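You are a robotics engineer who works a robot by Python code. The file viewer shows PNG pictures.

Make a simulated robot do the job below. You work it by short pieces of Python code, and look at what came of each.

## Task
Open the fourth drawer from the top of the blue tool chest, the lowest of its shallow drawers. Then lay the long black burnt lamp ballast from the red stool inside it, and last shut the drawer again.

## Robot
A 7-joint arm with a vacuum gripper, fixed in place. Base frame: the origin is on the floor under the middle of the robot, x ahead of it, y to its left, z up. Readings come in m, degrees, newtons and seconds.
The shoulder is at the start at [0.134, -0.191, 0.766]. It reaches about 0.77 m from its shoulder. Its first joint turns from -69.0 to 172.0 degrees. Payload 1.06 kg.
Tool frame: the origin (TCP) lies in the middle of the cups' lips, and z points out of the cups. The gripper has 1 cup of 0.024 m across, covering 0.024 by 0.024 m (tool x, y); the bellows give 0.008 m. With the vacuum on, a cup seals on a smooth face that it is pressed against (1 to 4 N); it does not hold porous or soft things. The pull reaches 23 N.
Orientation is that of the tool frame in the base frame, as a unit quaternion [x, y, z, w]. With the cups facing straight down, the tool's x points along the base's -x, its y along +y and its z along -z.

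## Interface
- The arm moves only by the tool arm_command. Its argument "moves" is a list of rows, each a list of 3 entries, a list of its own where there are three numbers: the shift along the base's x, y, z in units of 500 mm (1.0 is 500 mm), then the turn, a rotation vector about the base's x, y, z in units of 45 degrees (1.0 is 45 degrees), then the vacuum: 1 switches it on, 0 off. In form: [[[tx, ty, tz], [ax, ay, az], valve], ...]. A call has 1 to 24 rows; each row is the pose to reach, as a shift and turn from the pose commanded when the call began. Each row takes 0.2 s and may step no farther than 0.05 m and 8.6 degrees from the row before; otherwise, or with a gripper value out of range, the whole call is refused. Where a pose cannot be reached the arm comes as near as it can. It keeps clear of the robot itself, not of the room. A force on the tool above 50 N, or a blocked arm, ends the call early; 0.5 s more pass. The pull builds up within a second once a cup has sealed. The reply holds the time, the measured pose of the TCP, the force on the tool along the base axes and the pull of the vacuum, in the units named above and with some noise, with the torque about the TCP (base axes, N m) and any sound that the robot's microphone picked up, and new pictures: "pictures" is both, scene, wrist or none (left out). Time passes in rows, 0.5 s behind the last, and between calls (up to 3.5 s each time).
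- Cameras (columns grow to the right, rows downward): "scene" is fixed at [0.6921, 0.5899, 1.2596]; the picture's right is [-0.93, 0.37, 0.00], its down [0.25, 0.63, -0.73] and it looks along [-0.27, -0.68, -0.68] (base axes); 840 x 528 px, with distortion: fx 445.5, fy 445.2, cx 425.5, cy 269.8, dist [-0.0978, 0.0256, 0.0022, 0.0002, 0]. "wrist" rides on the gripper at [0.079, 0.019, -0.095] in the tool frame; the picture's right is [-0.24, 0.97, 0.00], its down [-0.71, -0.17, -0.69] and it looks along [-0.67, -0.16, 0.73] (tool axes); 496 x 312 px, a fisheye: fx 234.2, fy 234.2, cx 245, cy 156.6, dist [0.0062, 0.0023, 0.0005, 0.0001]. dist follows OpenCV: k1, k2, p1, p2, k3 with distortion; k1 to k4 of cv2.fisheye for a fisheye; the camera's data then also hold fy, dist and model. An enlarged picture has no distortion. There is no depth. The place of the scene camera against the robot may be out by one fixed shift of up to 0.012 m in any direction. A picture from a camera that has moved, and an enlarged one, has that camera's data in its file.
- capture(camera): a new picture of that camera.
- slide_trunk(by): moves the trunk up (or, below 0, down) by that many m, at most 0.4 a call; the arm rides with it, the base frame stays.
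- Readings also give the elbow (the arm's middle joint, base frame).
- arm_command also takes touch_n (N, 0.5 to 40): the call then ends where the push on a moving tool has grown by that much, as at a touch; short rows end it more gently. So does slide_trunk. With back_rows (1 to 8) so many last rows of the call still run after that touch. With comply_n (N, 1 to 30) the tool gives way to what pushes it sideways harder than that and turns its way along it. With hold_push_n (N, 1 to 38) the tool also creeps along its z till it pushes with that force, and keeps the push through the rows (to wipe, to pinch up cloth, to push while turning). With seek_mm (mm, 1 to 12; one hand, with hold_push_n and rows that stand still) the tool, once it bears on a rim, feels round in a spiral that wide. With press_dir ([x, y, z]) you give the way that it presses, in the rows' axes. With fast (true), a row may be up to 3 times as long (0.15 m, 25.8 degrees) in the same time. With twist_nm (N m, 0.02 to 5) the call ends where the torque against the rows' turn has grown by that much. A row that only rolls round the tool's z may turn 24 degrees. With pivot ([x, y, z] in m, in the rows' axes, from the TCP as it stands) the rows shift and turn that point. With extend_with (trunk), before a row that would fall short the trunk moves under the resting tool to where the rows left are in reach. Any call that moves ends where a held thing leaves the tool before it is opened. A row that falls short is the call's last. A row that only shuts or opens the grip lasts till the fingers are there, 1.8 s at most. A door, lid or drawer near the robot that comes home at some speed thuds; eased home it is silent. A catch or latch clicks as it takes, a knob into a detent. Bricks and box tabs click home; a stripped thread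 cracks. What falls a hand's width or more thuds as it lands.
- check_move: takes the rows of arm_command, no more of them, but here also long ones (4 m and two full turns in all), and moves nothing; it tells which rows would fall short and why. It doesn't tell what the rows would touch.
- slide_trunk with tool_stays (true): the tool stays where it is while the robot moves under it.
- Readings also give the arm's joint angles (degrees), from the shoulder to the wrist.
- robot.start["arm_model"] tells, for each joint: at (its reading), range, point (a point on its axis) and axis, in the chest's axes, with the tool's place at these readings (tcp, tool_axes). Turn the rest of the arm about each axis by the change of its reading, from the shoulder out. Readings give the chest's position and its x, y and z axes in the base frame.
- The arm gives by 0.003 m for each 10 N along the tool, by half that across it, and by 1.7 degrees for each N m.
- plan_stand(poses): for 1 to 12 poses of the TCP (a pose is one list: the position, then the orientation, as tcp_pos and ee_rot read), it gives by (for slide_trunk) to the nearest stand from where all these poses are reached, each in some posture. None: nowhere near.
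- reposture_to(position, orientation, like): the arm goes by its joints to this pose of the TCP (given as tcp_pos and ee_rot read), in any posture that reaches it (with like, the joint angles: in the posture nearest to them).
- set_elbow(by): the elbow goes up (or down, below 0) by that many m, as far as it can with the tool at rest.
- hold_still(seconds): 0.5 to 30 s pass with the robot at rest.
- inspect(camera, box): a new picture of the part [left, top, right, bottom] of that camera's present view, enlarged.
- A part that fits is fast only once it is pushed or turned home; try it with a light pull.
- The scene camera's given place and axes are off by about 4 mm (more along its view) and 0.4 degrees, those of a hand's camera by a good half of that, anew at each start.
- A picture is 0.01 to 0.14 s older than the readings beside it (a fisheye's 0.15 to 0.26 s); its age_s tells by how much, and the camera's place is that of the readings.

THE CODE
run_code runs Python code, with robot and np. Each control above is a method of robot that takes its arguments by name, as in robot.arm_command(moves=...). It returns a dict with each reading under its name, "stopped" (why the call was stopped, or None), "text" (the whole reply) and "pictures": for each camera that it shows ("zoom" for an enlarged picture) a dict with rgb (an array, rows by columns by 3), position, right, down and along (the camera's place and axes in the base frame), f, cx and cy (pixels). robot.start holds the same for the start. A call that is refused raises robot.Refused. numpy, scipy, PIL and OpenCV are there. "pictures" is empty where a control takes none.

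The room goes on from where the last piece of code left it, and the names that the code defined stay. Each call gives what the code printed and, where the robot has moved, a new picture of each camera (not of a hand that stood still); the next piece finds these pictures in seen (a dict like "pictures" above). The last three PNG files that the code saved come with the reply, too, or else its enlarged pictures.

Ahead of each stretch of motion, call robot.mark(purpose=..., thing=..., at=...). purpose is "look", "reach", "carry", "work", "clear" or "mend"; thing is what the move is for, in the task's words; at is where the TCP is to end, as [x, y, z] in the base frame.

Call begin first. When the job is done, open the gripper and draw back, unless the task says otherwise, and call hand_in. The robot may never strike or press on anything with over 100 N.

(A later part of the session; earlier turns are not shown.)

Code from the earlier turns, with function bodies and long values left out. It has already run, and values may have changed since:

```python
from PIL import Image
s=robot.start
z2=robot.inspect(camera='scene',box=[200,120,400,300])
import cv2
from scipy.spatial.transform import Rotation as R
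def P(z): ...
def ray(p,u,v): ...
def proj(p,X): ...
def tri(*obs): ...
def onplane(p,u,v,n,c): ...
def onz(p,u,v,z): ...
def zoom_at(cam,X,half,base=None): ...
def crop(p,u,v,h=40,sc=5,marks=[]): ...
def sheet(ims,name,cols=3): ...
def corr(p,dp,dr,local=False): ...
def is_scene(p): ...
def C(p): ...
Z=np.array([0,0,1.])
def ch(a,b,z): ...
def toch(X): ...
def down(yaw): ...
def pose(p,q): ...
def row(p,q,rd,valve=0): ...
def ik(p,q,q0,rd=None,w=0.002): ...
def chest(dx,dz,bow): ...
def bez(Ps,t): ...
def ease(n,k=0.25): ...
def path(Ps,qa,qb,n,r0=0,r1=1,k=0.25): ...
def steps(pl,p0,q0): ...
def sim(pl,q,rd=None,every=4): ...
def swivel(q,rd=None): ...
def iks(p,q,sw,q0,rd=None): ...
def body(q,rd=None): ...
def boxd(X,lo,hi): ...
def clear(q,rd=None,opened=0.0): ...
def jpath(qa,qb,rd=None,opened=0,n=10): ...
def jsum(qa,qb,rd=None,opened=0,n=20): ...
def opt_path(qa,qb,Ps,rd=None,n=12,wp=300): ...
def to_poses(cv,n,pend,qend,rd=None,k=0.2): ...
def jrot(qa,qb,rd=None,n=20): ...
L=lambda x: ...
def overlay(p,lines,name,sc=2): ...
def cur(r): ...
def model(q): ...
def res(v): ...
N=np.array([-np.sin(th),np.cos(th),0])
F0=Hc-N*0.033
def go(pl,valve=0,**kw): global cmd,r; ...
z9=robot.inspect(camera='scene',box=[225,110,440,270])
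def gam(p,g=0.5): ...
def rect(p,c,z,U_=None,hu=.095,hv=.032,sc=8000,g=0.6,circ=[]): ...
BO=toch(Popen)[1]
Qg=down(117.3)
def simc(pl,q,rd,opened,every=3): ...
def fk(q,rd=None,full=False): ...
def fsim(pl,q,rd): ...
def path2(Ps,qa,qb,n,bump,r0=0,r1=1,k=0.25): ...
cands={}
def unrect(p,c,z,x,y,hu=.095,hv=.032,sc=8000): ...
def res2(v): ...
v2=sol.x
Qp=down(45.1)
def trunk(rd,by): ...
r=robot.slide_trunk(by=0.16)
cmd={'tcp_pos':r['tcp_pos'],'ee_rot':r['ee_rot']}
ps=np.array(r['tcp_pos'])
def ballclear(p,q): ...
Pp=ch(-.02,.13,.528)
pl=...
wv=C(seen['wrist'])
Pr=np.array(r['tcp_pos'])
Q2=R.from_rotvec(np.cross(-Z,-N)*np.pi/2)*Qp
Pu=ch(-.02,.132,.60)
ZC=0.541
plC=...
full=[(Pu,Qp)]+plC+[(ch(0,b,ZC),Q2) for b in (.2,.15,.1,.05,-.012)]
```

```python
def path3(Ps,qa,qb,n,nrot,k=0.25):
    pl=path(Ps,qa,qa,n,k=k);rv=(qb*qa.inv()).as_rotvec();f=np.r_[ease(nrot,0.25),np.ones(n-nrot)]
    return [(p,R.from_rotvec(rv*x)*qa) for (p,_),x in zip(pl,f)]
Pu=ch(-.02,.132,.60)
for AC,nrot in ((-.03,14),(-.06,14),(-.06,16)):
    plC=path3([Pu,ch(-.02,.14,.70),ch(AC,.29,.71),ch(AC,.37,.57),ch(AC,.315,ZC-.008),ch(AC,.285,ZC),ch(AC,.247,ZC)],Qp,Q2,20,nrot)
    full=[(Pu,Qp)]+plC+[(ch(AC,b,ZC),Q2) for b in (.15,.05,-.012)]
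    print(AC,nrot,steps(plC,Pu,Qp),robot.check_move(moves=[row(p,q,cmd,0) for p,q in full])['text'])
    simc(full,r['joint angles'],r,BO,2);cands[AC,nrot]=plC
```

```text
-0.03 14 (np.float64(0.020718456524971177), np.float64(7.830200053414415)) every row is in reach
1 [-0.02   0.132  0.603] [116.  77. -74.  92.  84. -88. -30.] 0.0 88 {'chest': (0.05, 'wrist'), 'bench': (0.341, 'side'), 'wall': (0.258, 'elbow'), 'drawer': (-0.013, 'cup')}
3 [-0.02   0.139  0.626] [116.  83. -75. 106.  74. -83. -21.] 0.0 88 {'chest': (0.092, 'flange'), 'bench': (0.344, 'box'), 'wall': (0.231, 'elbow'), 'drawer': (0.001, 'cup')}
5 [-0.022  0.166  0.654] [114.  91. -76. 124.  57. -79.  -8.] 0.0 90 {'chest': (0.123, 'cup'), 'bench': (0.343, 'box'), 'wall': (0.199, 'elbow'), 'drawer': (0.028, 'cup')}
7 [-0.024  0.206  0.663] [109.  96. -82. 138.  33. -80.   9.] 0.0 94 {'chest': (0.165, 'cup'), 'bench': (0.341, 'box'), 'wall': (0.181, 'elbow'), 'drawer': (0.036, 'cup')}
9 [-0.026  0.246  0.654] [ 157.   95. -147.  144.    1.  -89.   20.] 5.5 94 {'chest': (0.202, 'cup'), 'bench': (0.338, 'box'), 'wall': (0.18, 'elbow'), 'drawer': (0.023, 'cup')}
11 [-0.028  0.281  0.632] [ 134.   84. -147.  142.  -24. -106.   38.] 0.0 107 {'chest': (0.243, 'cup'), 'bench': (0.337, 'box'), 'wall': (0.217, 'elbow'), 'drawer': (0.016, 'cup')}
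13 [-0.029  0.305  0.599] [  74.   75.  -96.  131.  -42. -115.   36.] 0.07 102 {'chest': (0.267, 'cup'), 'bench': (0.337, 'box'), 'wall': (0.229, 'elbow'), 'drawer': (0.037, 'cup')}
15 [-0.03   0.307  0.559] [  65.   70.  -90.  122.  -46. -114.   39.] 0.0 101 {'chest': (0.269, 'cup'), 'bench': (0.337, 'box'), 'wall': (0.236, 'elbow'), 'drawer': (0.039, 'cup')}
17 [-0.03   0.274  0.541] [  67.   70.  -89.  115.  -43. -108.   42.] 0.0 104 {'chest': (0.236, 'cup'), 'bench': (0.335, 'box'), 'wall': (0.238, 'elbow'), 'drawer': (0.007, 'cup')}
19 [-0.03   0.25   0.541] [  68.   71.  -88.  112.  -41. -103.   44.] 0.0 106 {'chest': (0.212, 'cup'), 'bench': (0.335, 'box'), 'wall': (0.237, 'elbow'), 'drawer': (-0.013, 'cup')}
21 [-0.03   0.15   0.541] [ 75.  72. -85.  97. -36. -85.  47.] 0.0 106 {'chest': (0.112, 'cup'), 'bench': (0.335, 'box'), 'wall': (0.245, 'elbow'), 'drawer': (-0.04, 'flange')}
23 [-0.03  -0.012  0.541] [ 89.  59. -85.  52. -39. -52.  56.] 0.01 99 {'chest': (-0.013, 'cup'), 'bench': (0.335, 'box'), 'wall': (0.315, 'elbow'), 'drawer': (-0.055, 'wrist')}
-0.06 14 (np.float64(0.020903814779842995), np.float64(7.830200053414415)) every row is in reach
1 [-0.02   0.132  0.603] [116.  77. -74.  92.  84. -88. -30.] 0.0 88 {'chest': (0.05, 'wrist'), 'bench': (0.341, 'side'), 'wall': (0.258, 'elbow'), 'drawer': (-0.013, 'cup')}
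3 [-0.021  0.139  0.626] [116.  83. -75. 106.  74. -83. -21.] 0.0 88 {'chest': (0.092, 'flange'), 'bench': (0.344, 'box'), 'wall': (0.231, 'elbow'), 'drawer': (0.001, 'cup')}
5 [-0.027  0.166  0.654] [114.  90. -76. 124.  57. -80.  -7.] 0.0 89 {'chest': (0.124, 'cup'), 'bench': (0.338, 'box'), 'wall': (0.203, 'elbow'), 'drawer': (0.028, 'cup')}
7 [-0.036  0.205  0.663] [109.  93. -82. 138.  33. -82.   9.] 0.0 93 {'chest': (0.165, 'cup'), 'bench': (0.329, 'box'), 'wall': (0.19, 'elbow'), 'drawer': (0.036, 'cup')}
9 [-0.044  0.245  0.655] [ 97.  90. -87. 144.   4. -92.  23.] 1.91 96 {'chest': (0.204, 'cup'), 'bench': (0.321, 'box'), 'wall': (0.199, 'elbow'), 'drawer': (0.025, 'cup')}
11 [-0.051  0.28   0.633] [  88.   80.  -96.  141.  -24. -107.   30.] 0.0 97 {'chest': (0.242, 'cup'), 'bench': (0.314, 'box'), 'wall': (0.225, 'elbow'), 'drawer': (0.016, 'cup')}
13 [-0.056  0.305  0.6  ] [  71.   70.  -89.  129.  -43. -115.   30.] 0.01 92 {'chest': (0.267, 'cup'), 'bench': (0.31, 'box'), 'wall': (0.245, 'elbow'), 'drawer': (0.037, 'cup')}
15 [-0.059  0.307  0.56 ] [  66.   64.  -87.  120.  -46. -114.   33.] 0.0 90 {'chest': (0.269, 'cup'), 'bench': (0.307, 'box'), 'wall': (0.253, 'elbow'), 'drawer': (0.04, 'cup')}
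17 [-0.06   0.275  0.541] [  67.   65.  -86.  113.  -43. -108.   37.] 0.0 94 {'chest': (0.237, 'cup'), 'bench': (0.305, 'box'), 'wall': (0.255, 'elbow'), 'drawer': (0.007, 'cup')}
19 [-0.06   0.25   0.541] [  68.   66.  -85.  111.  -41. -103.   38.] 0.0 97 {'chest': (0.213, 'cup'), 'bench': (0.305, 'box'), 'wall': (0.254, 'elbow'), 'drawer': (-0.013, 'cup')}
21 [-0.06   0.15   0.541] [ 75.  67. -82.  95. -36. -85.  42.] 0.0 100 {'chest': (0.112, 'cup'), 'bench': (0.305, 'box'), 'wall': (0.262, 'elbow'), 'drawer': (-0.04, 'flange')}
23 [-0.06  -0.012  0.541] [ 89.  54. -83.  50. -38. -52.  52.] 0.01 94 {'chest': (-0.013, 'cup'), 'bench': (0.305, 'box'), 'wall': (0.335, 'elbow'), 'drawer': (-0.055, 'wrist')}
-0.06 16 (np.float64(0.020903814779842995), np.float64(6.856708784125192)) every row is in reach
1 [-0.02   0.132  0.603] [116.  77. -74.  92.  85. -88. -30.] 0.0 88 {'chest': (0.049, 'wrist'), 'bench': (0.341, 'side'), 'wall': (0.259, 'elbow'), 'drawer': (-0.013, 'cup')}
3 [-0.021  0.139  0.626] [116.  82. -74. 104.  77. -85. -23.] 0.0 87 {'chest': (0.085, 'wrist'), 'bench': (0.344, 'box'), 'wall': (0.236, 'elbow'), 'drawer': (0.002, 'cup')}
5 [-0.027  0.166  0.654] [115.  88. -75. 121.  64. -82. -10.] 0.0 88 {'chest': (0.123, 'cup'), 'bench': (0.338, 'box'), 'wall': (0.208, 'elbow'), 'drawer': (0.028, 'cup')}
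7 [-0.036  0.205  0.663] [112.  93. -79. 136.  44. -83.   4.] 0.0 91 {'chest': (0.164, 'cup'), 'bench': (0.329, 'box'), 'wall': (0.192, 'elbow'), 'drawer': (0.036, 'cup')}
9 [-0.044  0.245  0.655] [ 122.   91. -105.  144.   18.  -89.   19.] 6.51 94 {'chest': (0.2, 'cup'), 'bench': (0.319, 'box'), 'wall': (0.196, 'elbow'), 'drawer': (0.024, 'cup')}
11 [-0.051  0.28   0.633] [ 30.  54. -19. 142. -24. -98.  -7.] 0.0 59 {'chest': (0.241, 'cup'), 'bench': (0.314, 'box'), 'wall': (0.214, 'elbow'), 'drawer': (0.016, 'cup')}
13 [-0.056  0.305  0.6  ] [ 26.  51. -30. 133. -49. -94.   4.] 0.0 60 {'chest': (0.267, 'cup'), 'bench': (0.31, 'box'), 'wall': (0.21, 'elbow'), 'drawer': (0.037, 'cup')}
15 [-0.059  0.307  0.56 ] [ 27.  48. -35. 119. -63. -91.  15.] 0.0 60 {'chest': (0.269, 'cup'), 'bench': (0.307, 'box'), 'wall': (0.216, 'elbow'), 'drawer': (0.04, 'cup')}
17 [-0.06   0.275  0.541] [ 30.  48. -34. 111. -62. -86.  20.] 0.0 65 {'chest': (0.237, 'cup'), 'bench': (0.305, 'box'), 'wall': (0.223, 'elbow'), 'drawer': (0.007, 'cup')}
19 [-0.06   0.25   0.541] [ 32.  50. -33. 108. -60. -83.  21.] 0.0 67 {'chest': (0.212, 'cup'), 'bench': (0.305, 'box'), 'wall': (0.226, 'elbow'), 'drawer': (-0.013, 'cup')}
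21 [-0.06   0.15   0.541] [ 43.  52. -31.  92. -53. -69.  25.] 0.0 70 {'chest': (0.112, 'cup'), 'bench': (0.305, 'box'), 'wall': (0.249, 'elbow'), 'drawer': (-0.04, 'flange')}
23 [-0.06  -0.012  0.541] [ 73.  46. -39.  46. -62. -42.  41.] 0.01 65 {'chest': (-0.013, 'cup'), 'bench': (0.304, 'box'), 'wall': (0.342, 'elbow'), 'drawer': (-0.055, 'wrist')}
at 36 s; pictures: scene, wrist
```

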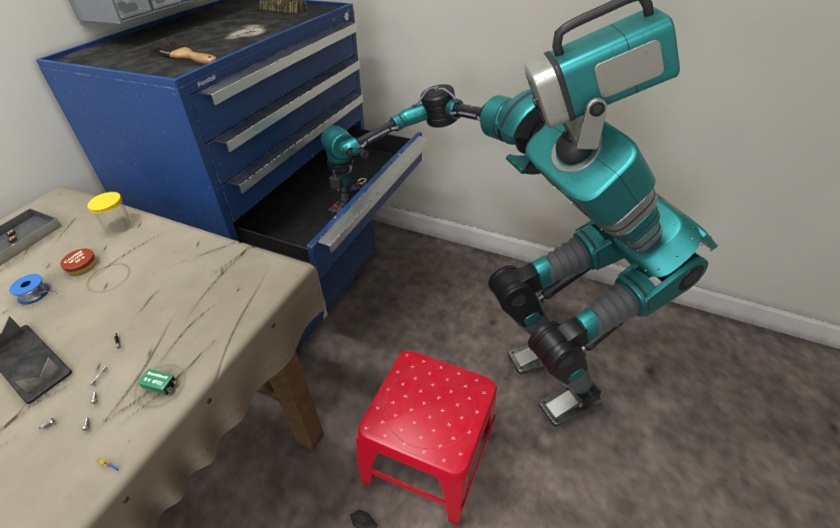

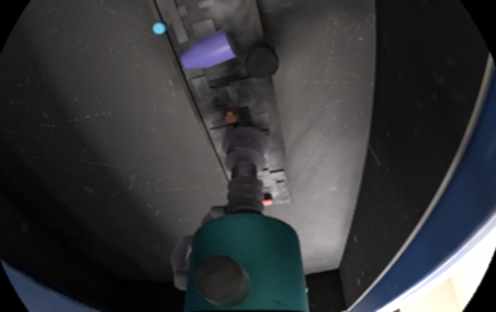

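```python
AC=-.05
plC=path3([Pu,ch(-.02,.14,.70),ch(AC,.29,.71),ch(AC,.365,.57),ch(AC,.315,ZC-.008),ch(AC,.285,ZC),ch(AC,.245,ZC)],Qp,Q2,23,13,k=0.45)
print(steps(plC,Pu,Qp))
full=[(Pu,Qp)]+plC+[(ch(AC,b,ZC),Q2) for b in (.1,-.012)]
simc(full,r['joint angles'],r,BO,1)
print(robot.check_move(moves=[row(p,q,cmd,0) for p,q in full[:21]+full[23:]])['text'])
```

```text
(np.float64(0.021990386885187826), np.float64(8.430985116628865))
0 [-0.02   0.132  0.6  ] [116.  76. -74.  90.  86. -88. -31.] 0.0 88 {'chest': (0.044, 'wrist'), 'bench': (0.339, 'side'), 'wall': (0.262, 'elbow'), 'drawer': (-0.013, 'cup')}
1 [-0.02   0.132  0.602] [116.  77. -75.  93.  84. -87. -30.] 0.0 88 {'chest': (0.051, 'wrist'), 'bench': (0.341, 'side'), 'wall': (0.257, 'elbow'), 'drawer': (-0.013, 'cup')}
2 [-0.02   0.133  0.607] [115.  80. -75.  98.  79. -84. -26.] 0.0 88 {'chest': (0.069, 'wrist'), 'bench': (0.344, 'side'), 'wall': (0.245, 'elbow'), 'drawer': (-0.013, 'cup')}
3 [-0.02   0.135  0.615] [114.  83. -76. 106.  72. -80. -20.] 0.0 89 {'chest': (0.09, 'cup'), 'bench': (0.345, 'box'), 'wall': (0.23, 'elbow'), 'drawer': (-0.011, 'cup')}
4 [-0.021  0.138  0.625] [113.  86. -77. 113.  62. -76. -14.] 0.0 90 {'chest': (0.096, 'cup'), 'bench': (0.344, 'box'), 'wall': (0.216, 'elbow'), 'drawer': (-0.001, 'cup')}
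5 [-0.022  0.146  0.637] [111.  89. -78. 120.  52. -75.  -7.] 0.0 91 {'chest': (0.104, 'cup'), 'bench': (0.343, 'box'), 'wall': (0.205, 'elbow'), 'drawer': (0.011, 'cup')}
6 [-0.024  0.157  0.648] [109.  92. -80. 126.  40. -74.   1.] 0.0 93 {'chest': (0.116, 'cup'), 'bench': (0.341, 'box'), 'wall': (0.195, 'elbow'), 'drawer': (0.021, 'cup')}
7 [-0.027  0.173  0.657] [107.  93. -83. 132.  27. -76.   9.] 0.0 94 {'chest': (0.133, 'cup'), 'bench': (0.339, 'box'), 'wall': (0.189, 'elbow'), 'drawer': (0.03, 'cup')}
8 [-0.03   0.192  0.662] [104.  94. -86. 136.  13. -80.  17.] 0.0 96 {'chest': (0.152, 'cup'), 'bench': (0.336, 'box'), 'wall': (0.187, 'elbow'), 'drawer': (0.033, 'cup')}
9 [-0.033  0.213  0.663] [100.  92. -90. 138.  -2. -87.  23.] 0.0 98 {'chest': (0.174, 'cup'), 'bench': (0.332, 'box'), 'wall': (0.191, 'elbow'), 'drawer': (0.033, 'cup')}
10 [-0.036  0.234  0.658] [ 96.  89. -95. 139. -15. -95.  28.] 0.0 100 {'chest': (0.195, 'cup'), 'bench': (0.329, 'box'), 'wall': (0.2, 'elbow'), 'drawer': (0.027, 'cup')}
11 [-0.039  0.254  0.65 ] [  92.   84.  -98.  137.  -27. -103.   31.] 0.0 101 {'chest': (0.215, 'cup'), 'bench': (0.326, 'box'), 'wall': (0.214, 'elbow'), 'drawer': (0.019, 'cup')}
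12 [-0.042  0.272  0.638] [  89.   79. -101.  134.  -35. -110.   33.] 0.0 101 {'chest': (0.234, 'cup'), 'bench': (0.323, 'box'), 'wall': (0.228, 'elbow'), 'drawer': (0.013, 'cup')}
13 [-0.044  0.288  0.623] [  87.   76. -103.  132.  -39. -115.   34.] 0.0 101 {'chest': (0.25, 'cup'), 'bench': (0.321, 'box'), 'wall': (0.239, 'elbow'), 'drawer': (0.021, 'cup')}
14 [-0.047  0.301  0.605] [  73.   72.  -92.  129.  -43. -115.   32.] 0.02 96 {'chest': (0.262, 'cup'), 'bench': (0.319, 'box'), 'wall': (0.239, 'elbow'), 'drawer': (0.033, 'cup')}
15 [-0.048  0.308  0.586] [  68.   69.  -88.  126.  -46. -115.   32.] 0.0 94 {'chest': (0.27, 'cup'), 'bench': (0.318, 'box'), 'wall': (0.242, 'elbow'), 'drawer': (0.041, 'cup')}
16 [-0.049  0.308  0.566] [  67.   67.  -89.  122.  -46. -114.   34.] 0.0 94 {'chest': (0.27, 'cup'), 'bench': (0.317, 'box'), 'wall': (0.247, 'elbow'), 'drawer': (0.04, 'cup')}
17 [-0.05   0.299  0.551] [  67.   66.  -89.  118.  -45. -112.   37.] 0.0 95 {'chest': (0.261, 'cup'), 'bench': (0.316, 'box'), 'wall': (0.249, 'elbow'), 'drawer': (0.031, 'cup')}
18 [-0.05   0.285  0.543] [  67.   66.  -88.  116.  -44. -110.   38.] 0.0 97 {'chest': (0.247, 'cup'), 'bench': (0.315, 'box'), 'wall': (0.25, 'elbow'), 'drawer': (0.017, 'cup')}
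19 [-0.05   0.271  0.541] [  68.   67.  -88.  114.  -43. -107.   39.] 0.0 98 {'chest': (0.233, 'cup'), 'bench': (0.315, 'box'), 'wall': (0.25, 'elbow'), 'drawer': (0.003, 'cup')}
20 [-0.05   0.26   0.541] [  69.   67.  -87.  112.  -42. -105.   40.] 0.0 99 {'chest': (0.222, 'cup'), 'bench': (0.315, 'box'), 'wall': (0.249, 'elbow'), 'drawer': (-0.008, 'cup')}
21 [-0.05   0.252  0.541] [  69.   68.  -87.  112.  -41. -104.   40.] 0.0 100 {'chest': (0.214, 'cup'), 'bench': (0.315, 'box'), 'wall': (0.249, 'elbow'), 'drawer': (-0.013, 'cup')}
22 [-0.05   0.247  0.541] [  69.   68.  -87.  111.  -41. -103.   41.] 0.0 100 {'chest': (0.209, 'cup'), 'bench': (0.315, 'box'), 'wall': (0.249, 'elbow'), 'drawer': (-0.013, 'cup')}
23 [-0.05   0.245  0.541] [  70.   68.  -87.  111.  -41. -103.   41.] 0.0 100 {'chest': (0.207, 'cup'), 'bench': (0.315, 'box'), 'wall': (0.249, 'elbow'), 'drawer': (-0.013, 'cup')}
24 [-0.05   0.1    0.541] [ 80.  67. -83.  85. -35. -76.  45.] 0.01 101 {'chest': (0.062, 'cup'), 'bench': (0.315, 'box'), 'wall': (0.269, 'elbow'), 'drawer': (-0.04, 'flange')}
25 [-0.05  -0.012  0.541] [ 90.  56. -85.  51. -38. -53.  54.] 0.01 96 {'chest': (-0.013, 'cup'), 'bench': (0.315, 'box'), 'wall': (0.329, 'elbow'), 'drawer': (-0.055, 'wrist')}
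every row is in reach
at 36 s; pictures: scene, wrist
```

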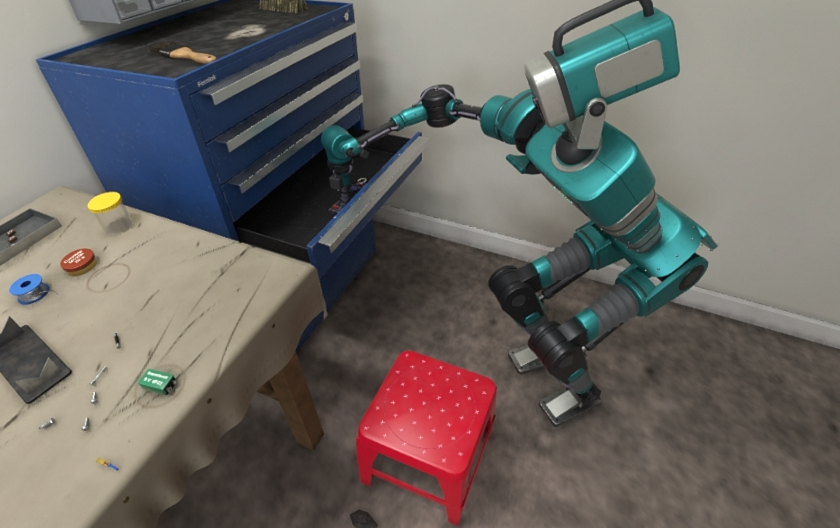

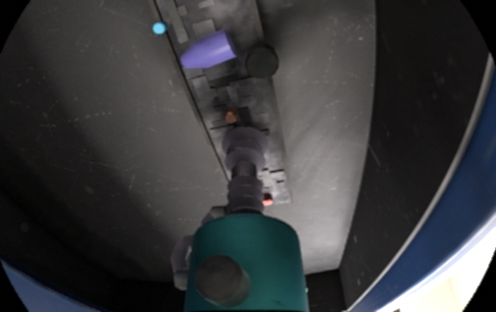

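```python
robot.mark(purpose='clear',thing='long black burnt lamp ballast',at=L(Pu))
go([(Pr,Qp)]+[(Pr+(Pu-Pr)*u,Qp) for u in (0.04,0.25,0.6,0.88,1)],0)
wh=robot.inspect(camera='wrist',box=[150,0,340,170])
z11=robot.inspect(camera='scene',box=[295,140,405,235])
gam(wh,0.6).save('a.png');gam(z11,0.6).save('b.png')
```

```text
t: 37.8
tcp_pos: [0.5104, -0.4957, 0.6006]
ee_rot: [-0.383, 0.924, 0.0, -0.001]
wrist_force: [0.5, -0.2, -0.2]
moment: [-0.03, 0.02, -0.03]
pull: 0.1
joint angles: [115.3, 75.6, -73.0, 90.1, 85.5, -89.2, -31.1]
elbow: [0.2195, -0.4761, 0.7896]
joints allow a turn about the tool's z of: [200.0, -140.0]
trunk travel left (down, up): [-0.114, 0.378]
chest position: [0.1065, 0.0002, 0.8287]
chest axes: [[0.7217, 0.0, -0.6922], [0.0, 1.0, 0.0], [0.6922, 0.0, 0.7217]] 
STOP: None chest frame [-0.0209  0.1318  0.6006]
at 38 s; pictures: scene, wrist, a.png, b.png
```

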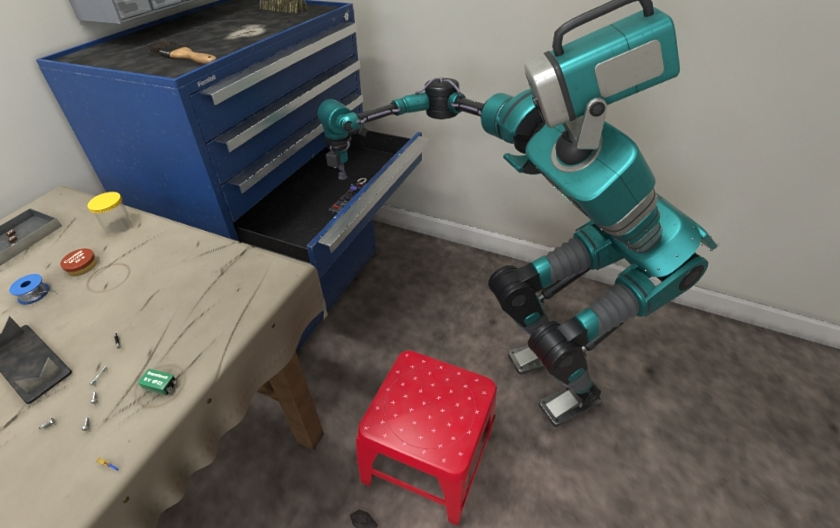

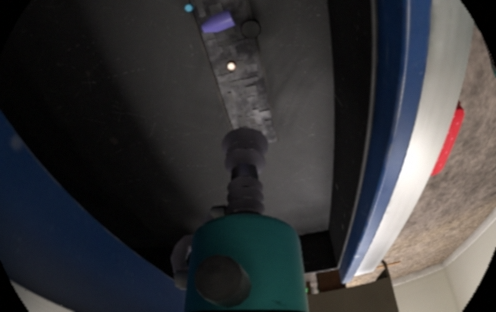

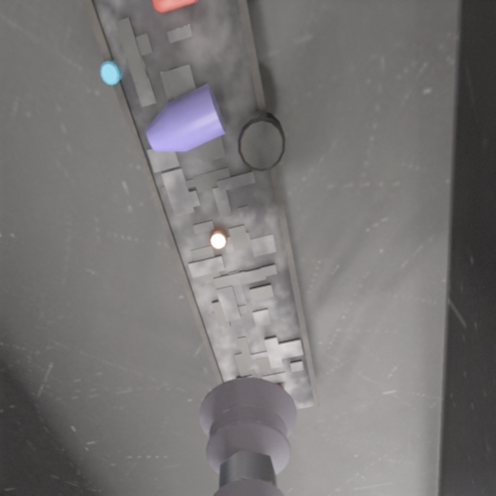

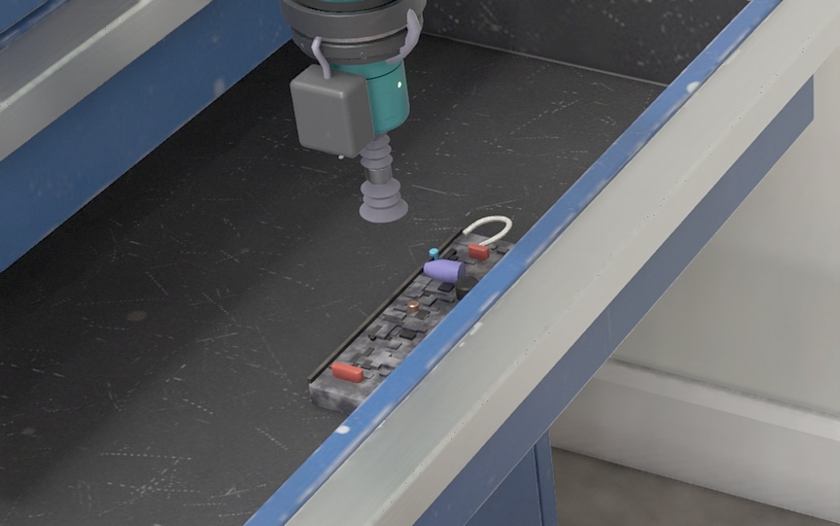

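```python
z12=robot.inspect(camera='scene',box=[225,110,440,270])
a_=cv2.cvtColor(P(z9)['rgb'],cv2.COLOR_RGB2GRAY).astype(np.float32);b_=cv2.cvtColor(P(z12)['rgb'],cv2.COLOR_RGB2GRAY).astype(np.float32)
m=cv2.matchTemplate(b_[400:500,320:470],a_[420:480,340:450],cv2.TM_CCOEFF_NORMED);sh=np.array(cv2.minMaxLoc(m)[3])-20;print('drawer shift px',sh)
ck=robot.check_move(moves=[row(p,q,cmd,0) for p,q in plC])['text'];print(ck)
if 'every row' in ck and abs(sh).max()<=4:
    robot.mark(purpose='reach',thing='fourth drawer of the blue tool chest',at=L(ch(AC,BO,ZC)))
    go(plC,0)
```

```text
drawer shift px [0 0]
every row is in reach
t: 42.9
tcp_pos: [0.4503, -0.3957, 0.5412]
ee_rot: [-0.272, 0.655, -0.651, 0.27]
wrist_force: [0.5, 0.3, 0.5]
moment: [-0.02, -0.01, 0.0]
pull: 0.0
joint angles: [62.6, 67.3, -77.9, 110.5, -42.8, -100.5, 38.3]
elbow: [0.1699, -0.4605, 0.6851]
joints allow a turn about the tool's z of: [140.0, -220.0]
trunk travel left (down, up): [-0.114, 0.378]
chest position: [0.1065, 0.0002, 0.8287]
chest axes: [[0.7217, 0.0, -0.6922], [0.0, 1.0, 0.0], [0.6922, 0.0, 0.7217]] 
STOP: None chest frame [-0.0493  0.245   0.5412]
at 43 s; pictures: scene, wrist, 152_zoom.png
```

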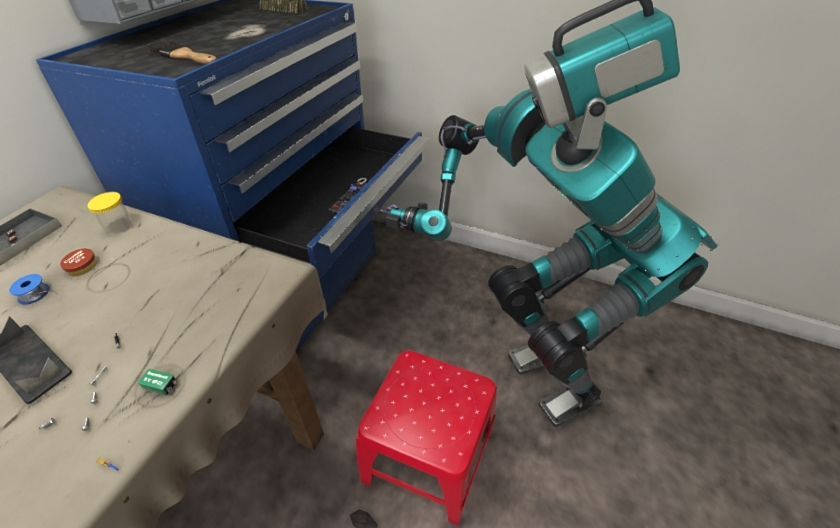

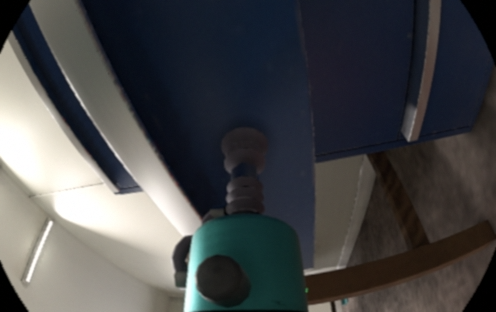

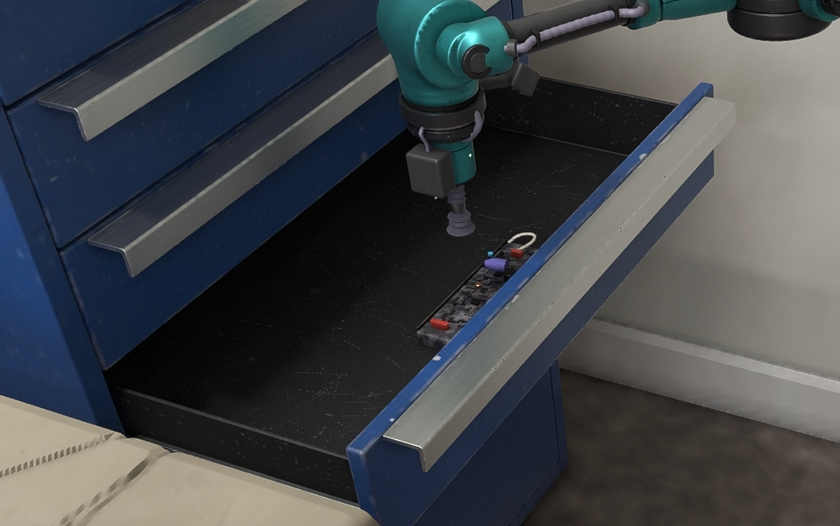

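```python
pl=[(ch(AC,.245-(.245-.014)*u,ZC),Q2) for u in ease(24,0.35)]
ck=robot.check_move(moves=[row(p,q,cmd,0) for p,q in pl[1:]+[(ch(AC,-.008,ZC),Q2)]])['text'];print(ck)
if 'every row' in ck:
    robot.mark(purpose='work',thing='fourth drawer of the blue tool chest',at=L(ch(AC,0,ZC)))
    go(pl,0)
    if not r['stopped'] and np.linalg.norm(r['wrist_force'])<15:
        go([(ch(AC,b,ZC),Q2) for b in (.0105,.007,.004,.002,0,-.002,-.004,-.006)],0,touch_n=9)
```

```text
every row is in reach
t: 47.8
tcp_pos: [0.6139, -0.5575, 0.542]
ee_rot: [-0.273, 0.654, -0.651, 0.271]
wrist_force: [-2.2, 2.3, -0.3]
moment: [-0.02, -0.03, 0.0]
pull: 0.0
joint angles: [81.1, 58.8, -73.2, 60.8, -40.0, -56.7, 47.3]
elbow: [0.2373, -0.4366, 0.6792]
joints allow a turn about the tool's z of: [130.0, -230.0]
trunk travel left (down, up): [-0.114, 0.378]
chest position: [0.1055, -0.0002, 0.8289]
chest axes: [[0.7213, -0.0001, -0.6926], [0.0, 1.0, -0.0001], [0.6926, 0.0001, 0.7213]] 
STOP: None chest frame [-0.0503  0.0149  0.542 ]
t: 49.8
tcp_pos: [0.629, -0.5717, 0.5418]
ee_rot: [-0.271, 0.655, -0.652, 0.271]
wrist_force: [-1.5, 2.6, 0.8]
moment: [0.0, 0.03, 0.0]
pull: 0.2
joint angles: [83.6, 56.1, -73.4, 53.1, -41.8, -51.9, 49.4]
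elbow: [0.2501, -0.4228, 0.6733]
joints allow a turn about the tool's z of: [130.0, -240.0]
trunk travel left (down, up): [-0.114, 0.378]
chest position: [0.1055, -0.0002, 0.8289]
chest axes: [[0.7213, -0.0001, -0.6926], [0.0, 1.0, -0.0001], [0.6926, 0.0001, 0.7213]]
heard: click 
STOP: None chest frame [-0.0509 -0.0058  0.5418]
at 50 s; pictures: scene, wrist
```

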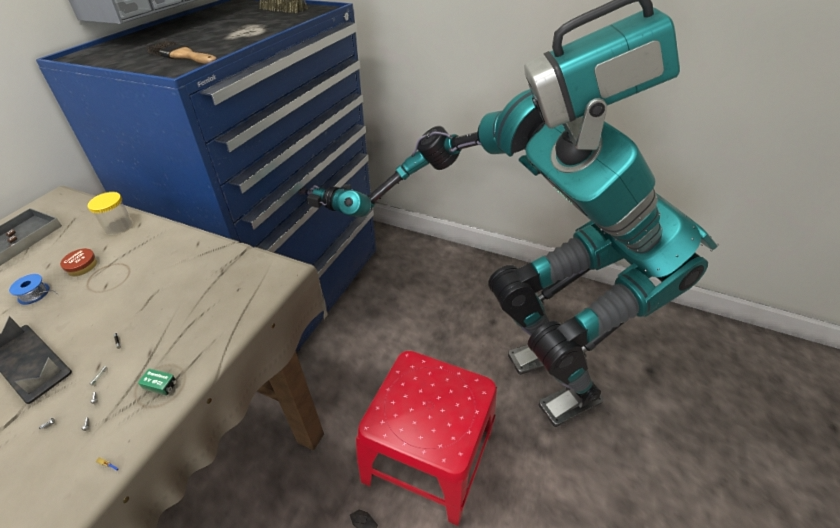

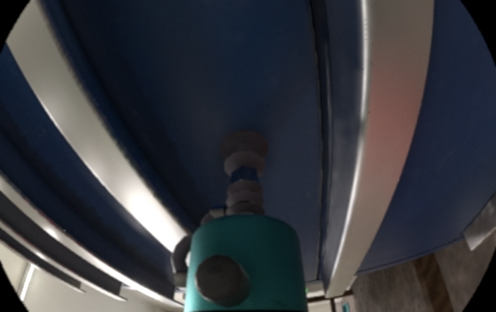

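```python
z13=robot.inspect(camera='scene',box=[200,120,400,300])
def shift(pa,pb,x0,y0,x1,y1,m=12):
    a_=cv2.cvtColor(P(pa)['rgb'],cv2.COLOR_RGB2GRAY).astype(np.float32);b_=cv2.cvtColor(P(pb)['rgb'],cv2.COLOR_RGB2GRAY).astype(np.float32)
    up=lambda x:cv2.resize(x,None,fx=8,fy=8,interpolation=cv2.INTER_CUBIC)
    mm=cv2.matchTemplate(up(b_[y0-m:y1+m,x0-m:x1+m]),up(a_[y0:y1,x0:x1]),cv2.TM_CCOEFF_NORMED)
    return np.array(cv2.minMaxLoc(mm)[3])/8-m
print('pull 4',shift(z2,z13,270,280,320,330),'pull 3',shift(z2,z13,235,175,285,225),'pull 2',shift(z2,z13,190,55,240,105))
X=np.array(v2[12:15]);print('px per mm',proj(C(z2),X+N*.001)-proj(C(z2),X))
sheet([crop(z2,270,300,50,5),crop(z13,270,300,50,5)],'a.png',2)
```

```text
pull 4 [0. 0.] pull 3 [-0.125  0.   ] pull 2 [-0.125  0.   ]
px per mm [[0.9203 0.2738]]
at 50 s; pictures: a.png
```

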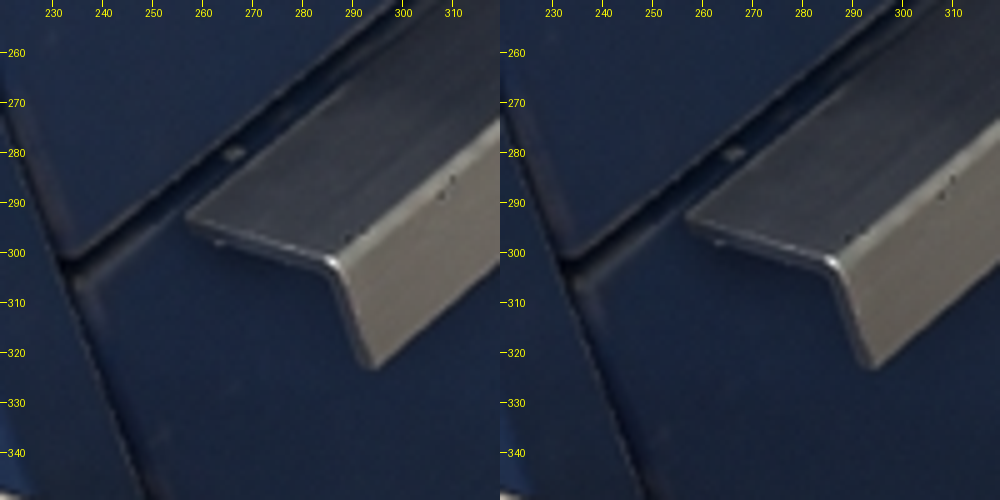

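```python
pl=[(ch(AC,-.006+.156*u,ZC),Q2) for u in ease(7,0.35)]
robot.mark(purpose='clear',thing='fourth drawer of the blue tool chest',at=L(pl[-1][0]))
go(pl,0)
z14=robot.inspect(camera='scene',box=[200,120,400,300])
print('pull 4',shift(z2,z14,270,280,320,330),'pull 3',shift(z2,z14,235,175,285,225),'pull 2',shift(z2,z14,190,55,240,105),'pull 5',shift(z2,z14,590,95,635,140))
now=robot.capture(camera='scene')['pictures']['scene']['rgb'].astype(float);old=s['pictures']['scene']['rgb'].astype(float)
d=np.abs(cv2.GaussianBlur(now*old.mean()/now.mean()-old,(3,3),0)).max(2)
Image.fromarray(np.clip(d*5,0,255).astype(np.uint8)).save('a.png');Image.fromarray(P(z14)['rgb']).save('b.png')
```

```text
t: 51.6
tcp_pos: [0.5179, -0.4618, 0.5434]
ee_rot: [-0.272, 0.654, -0.652, 0.27]
wrist_force: [-0.2, -0.6, 1.0]
moment: [-0.02, -0.02, 0.0]
pull: 0.0
joint angles: [68.6, 67.9, -73.9, 95.7, -38.1, -83.5, 41.2]
elbow: [0.1865, -0.4592, 0.6924]
joints allow a turn about the tool's z of: [140.0, -220.0]
trunk travel left (down, up): [-0.114, 0.378]
chest position: [0.1055, -0.0003, 0.8291]
chest axes: [[0.7214, 0.0, -0.6925], [0.0, 1.0, 0.0], [0.6925, 0.0, 0.7214]] 
STOP: None chest frame [-0.0502  0.1504  0.5434]
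pull 4 [0. 0.] pull 3 [-0.125  0.   ] pull 2 [-0.125  0.   ] pull 5 [0. 0.]
at 52 s; pictures: scene, wrist, a.png, b.png
```

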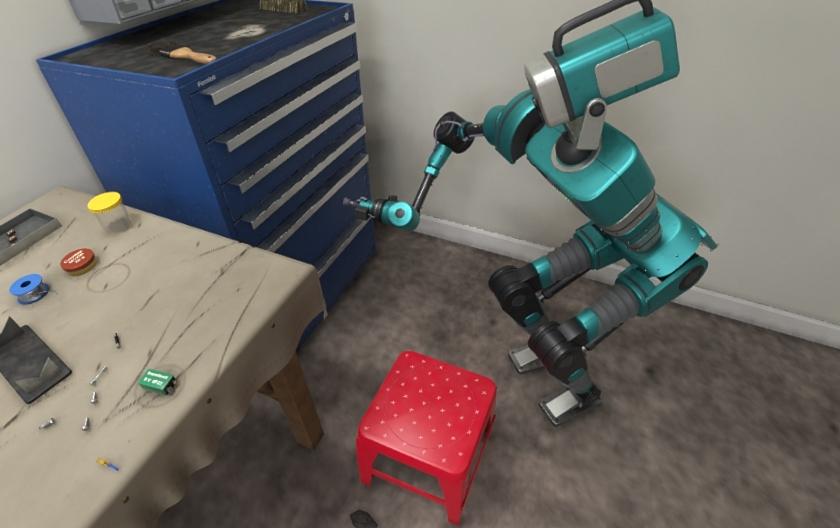

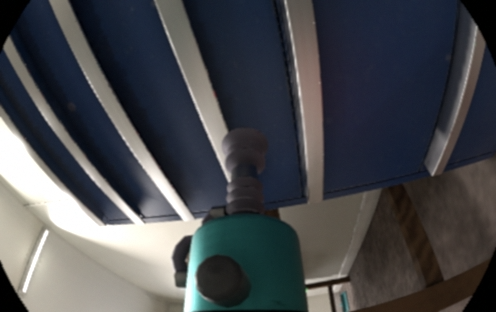

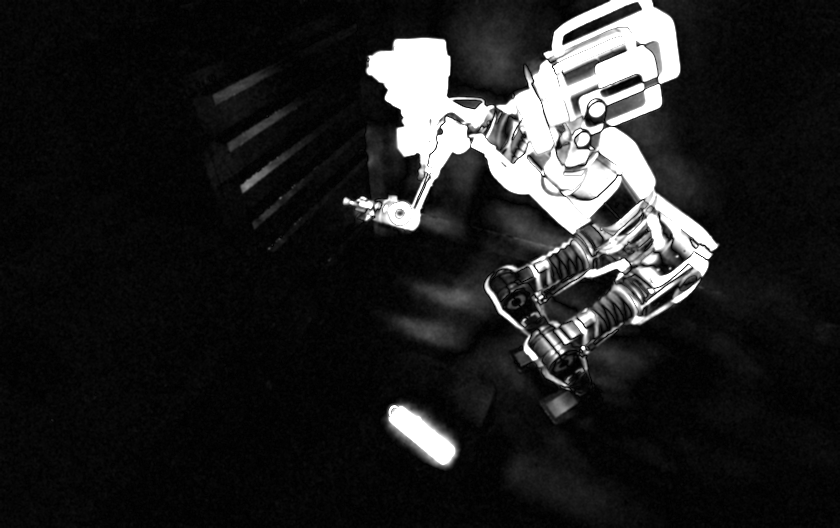

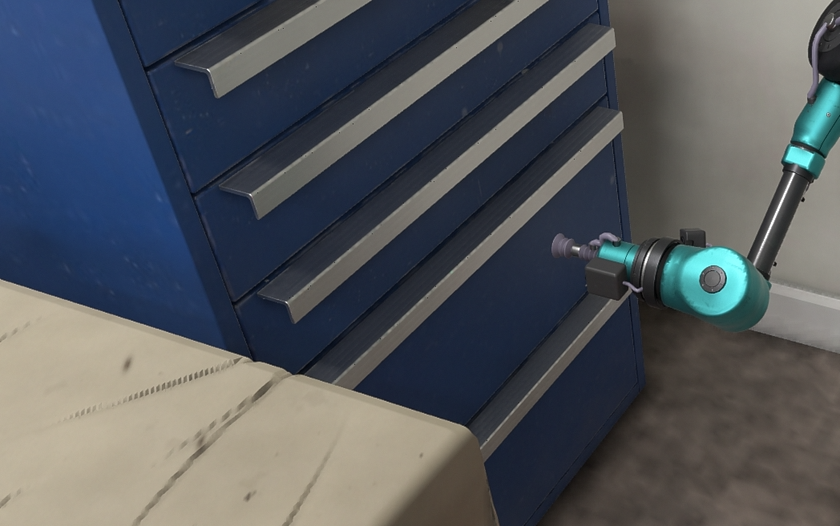

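Request:
hand_in()

```text
Handed in.
```

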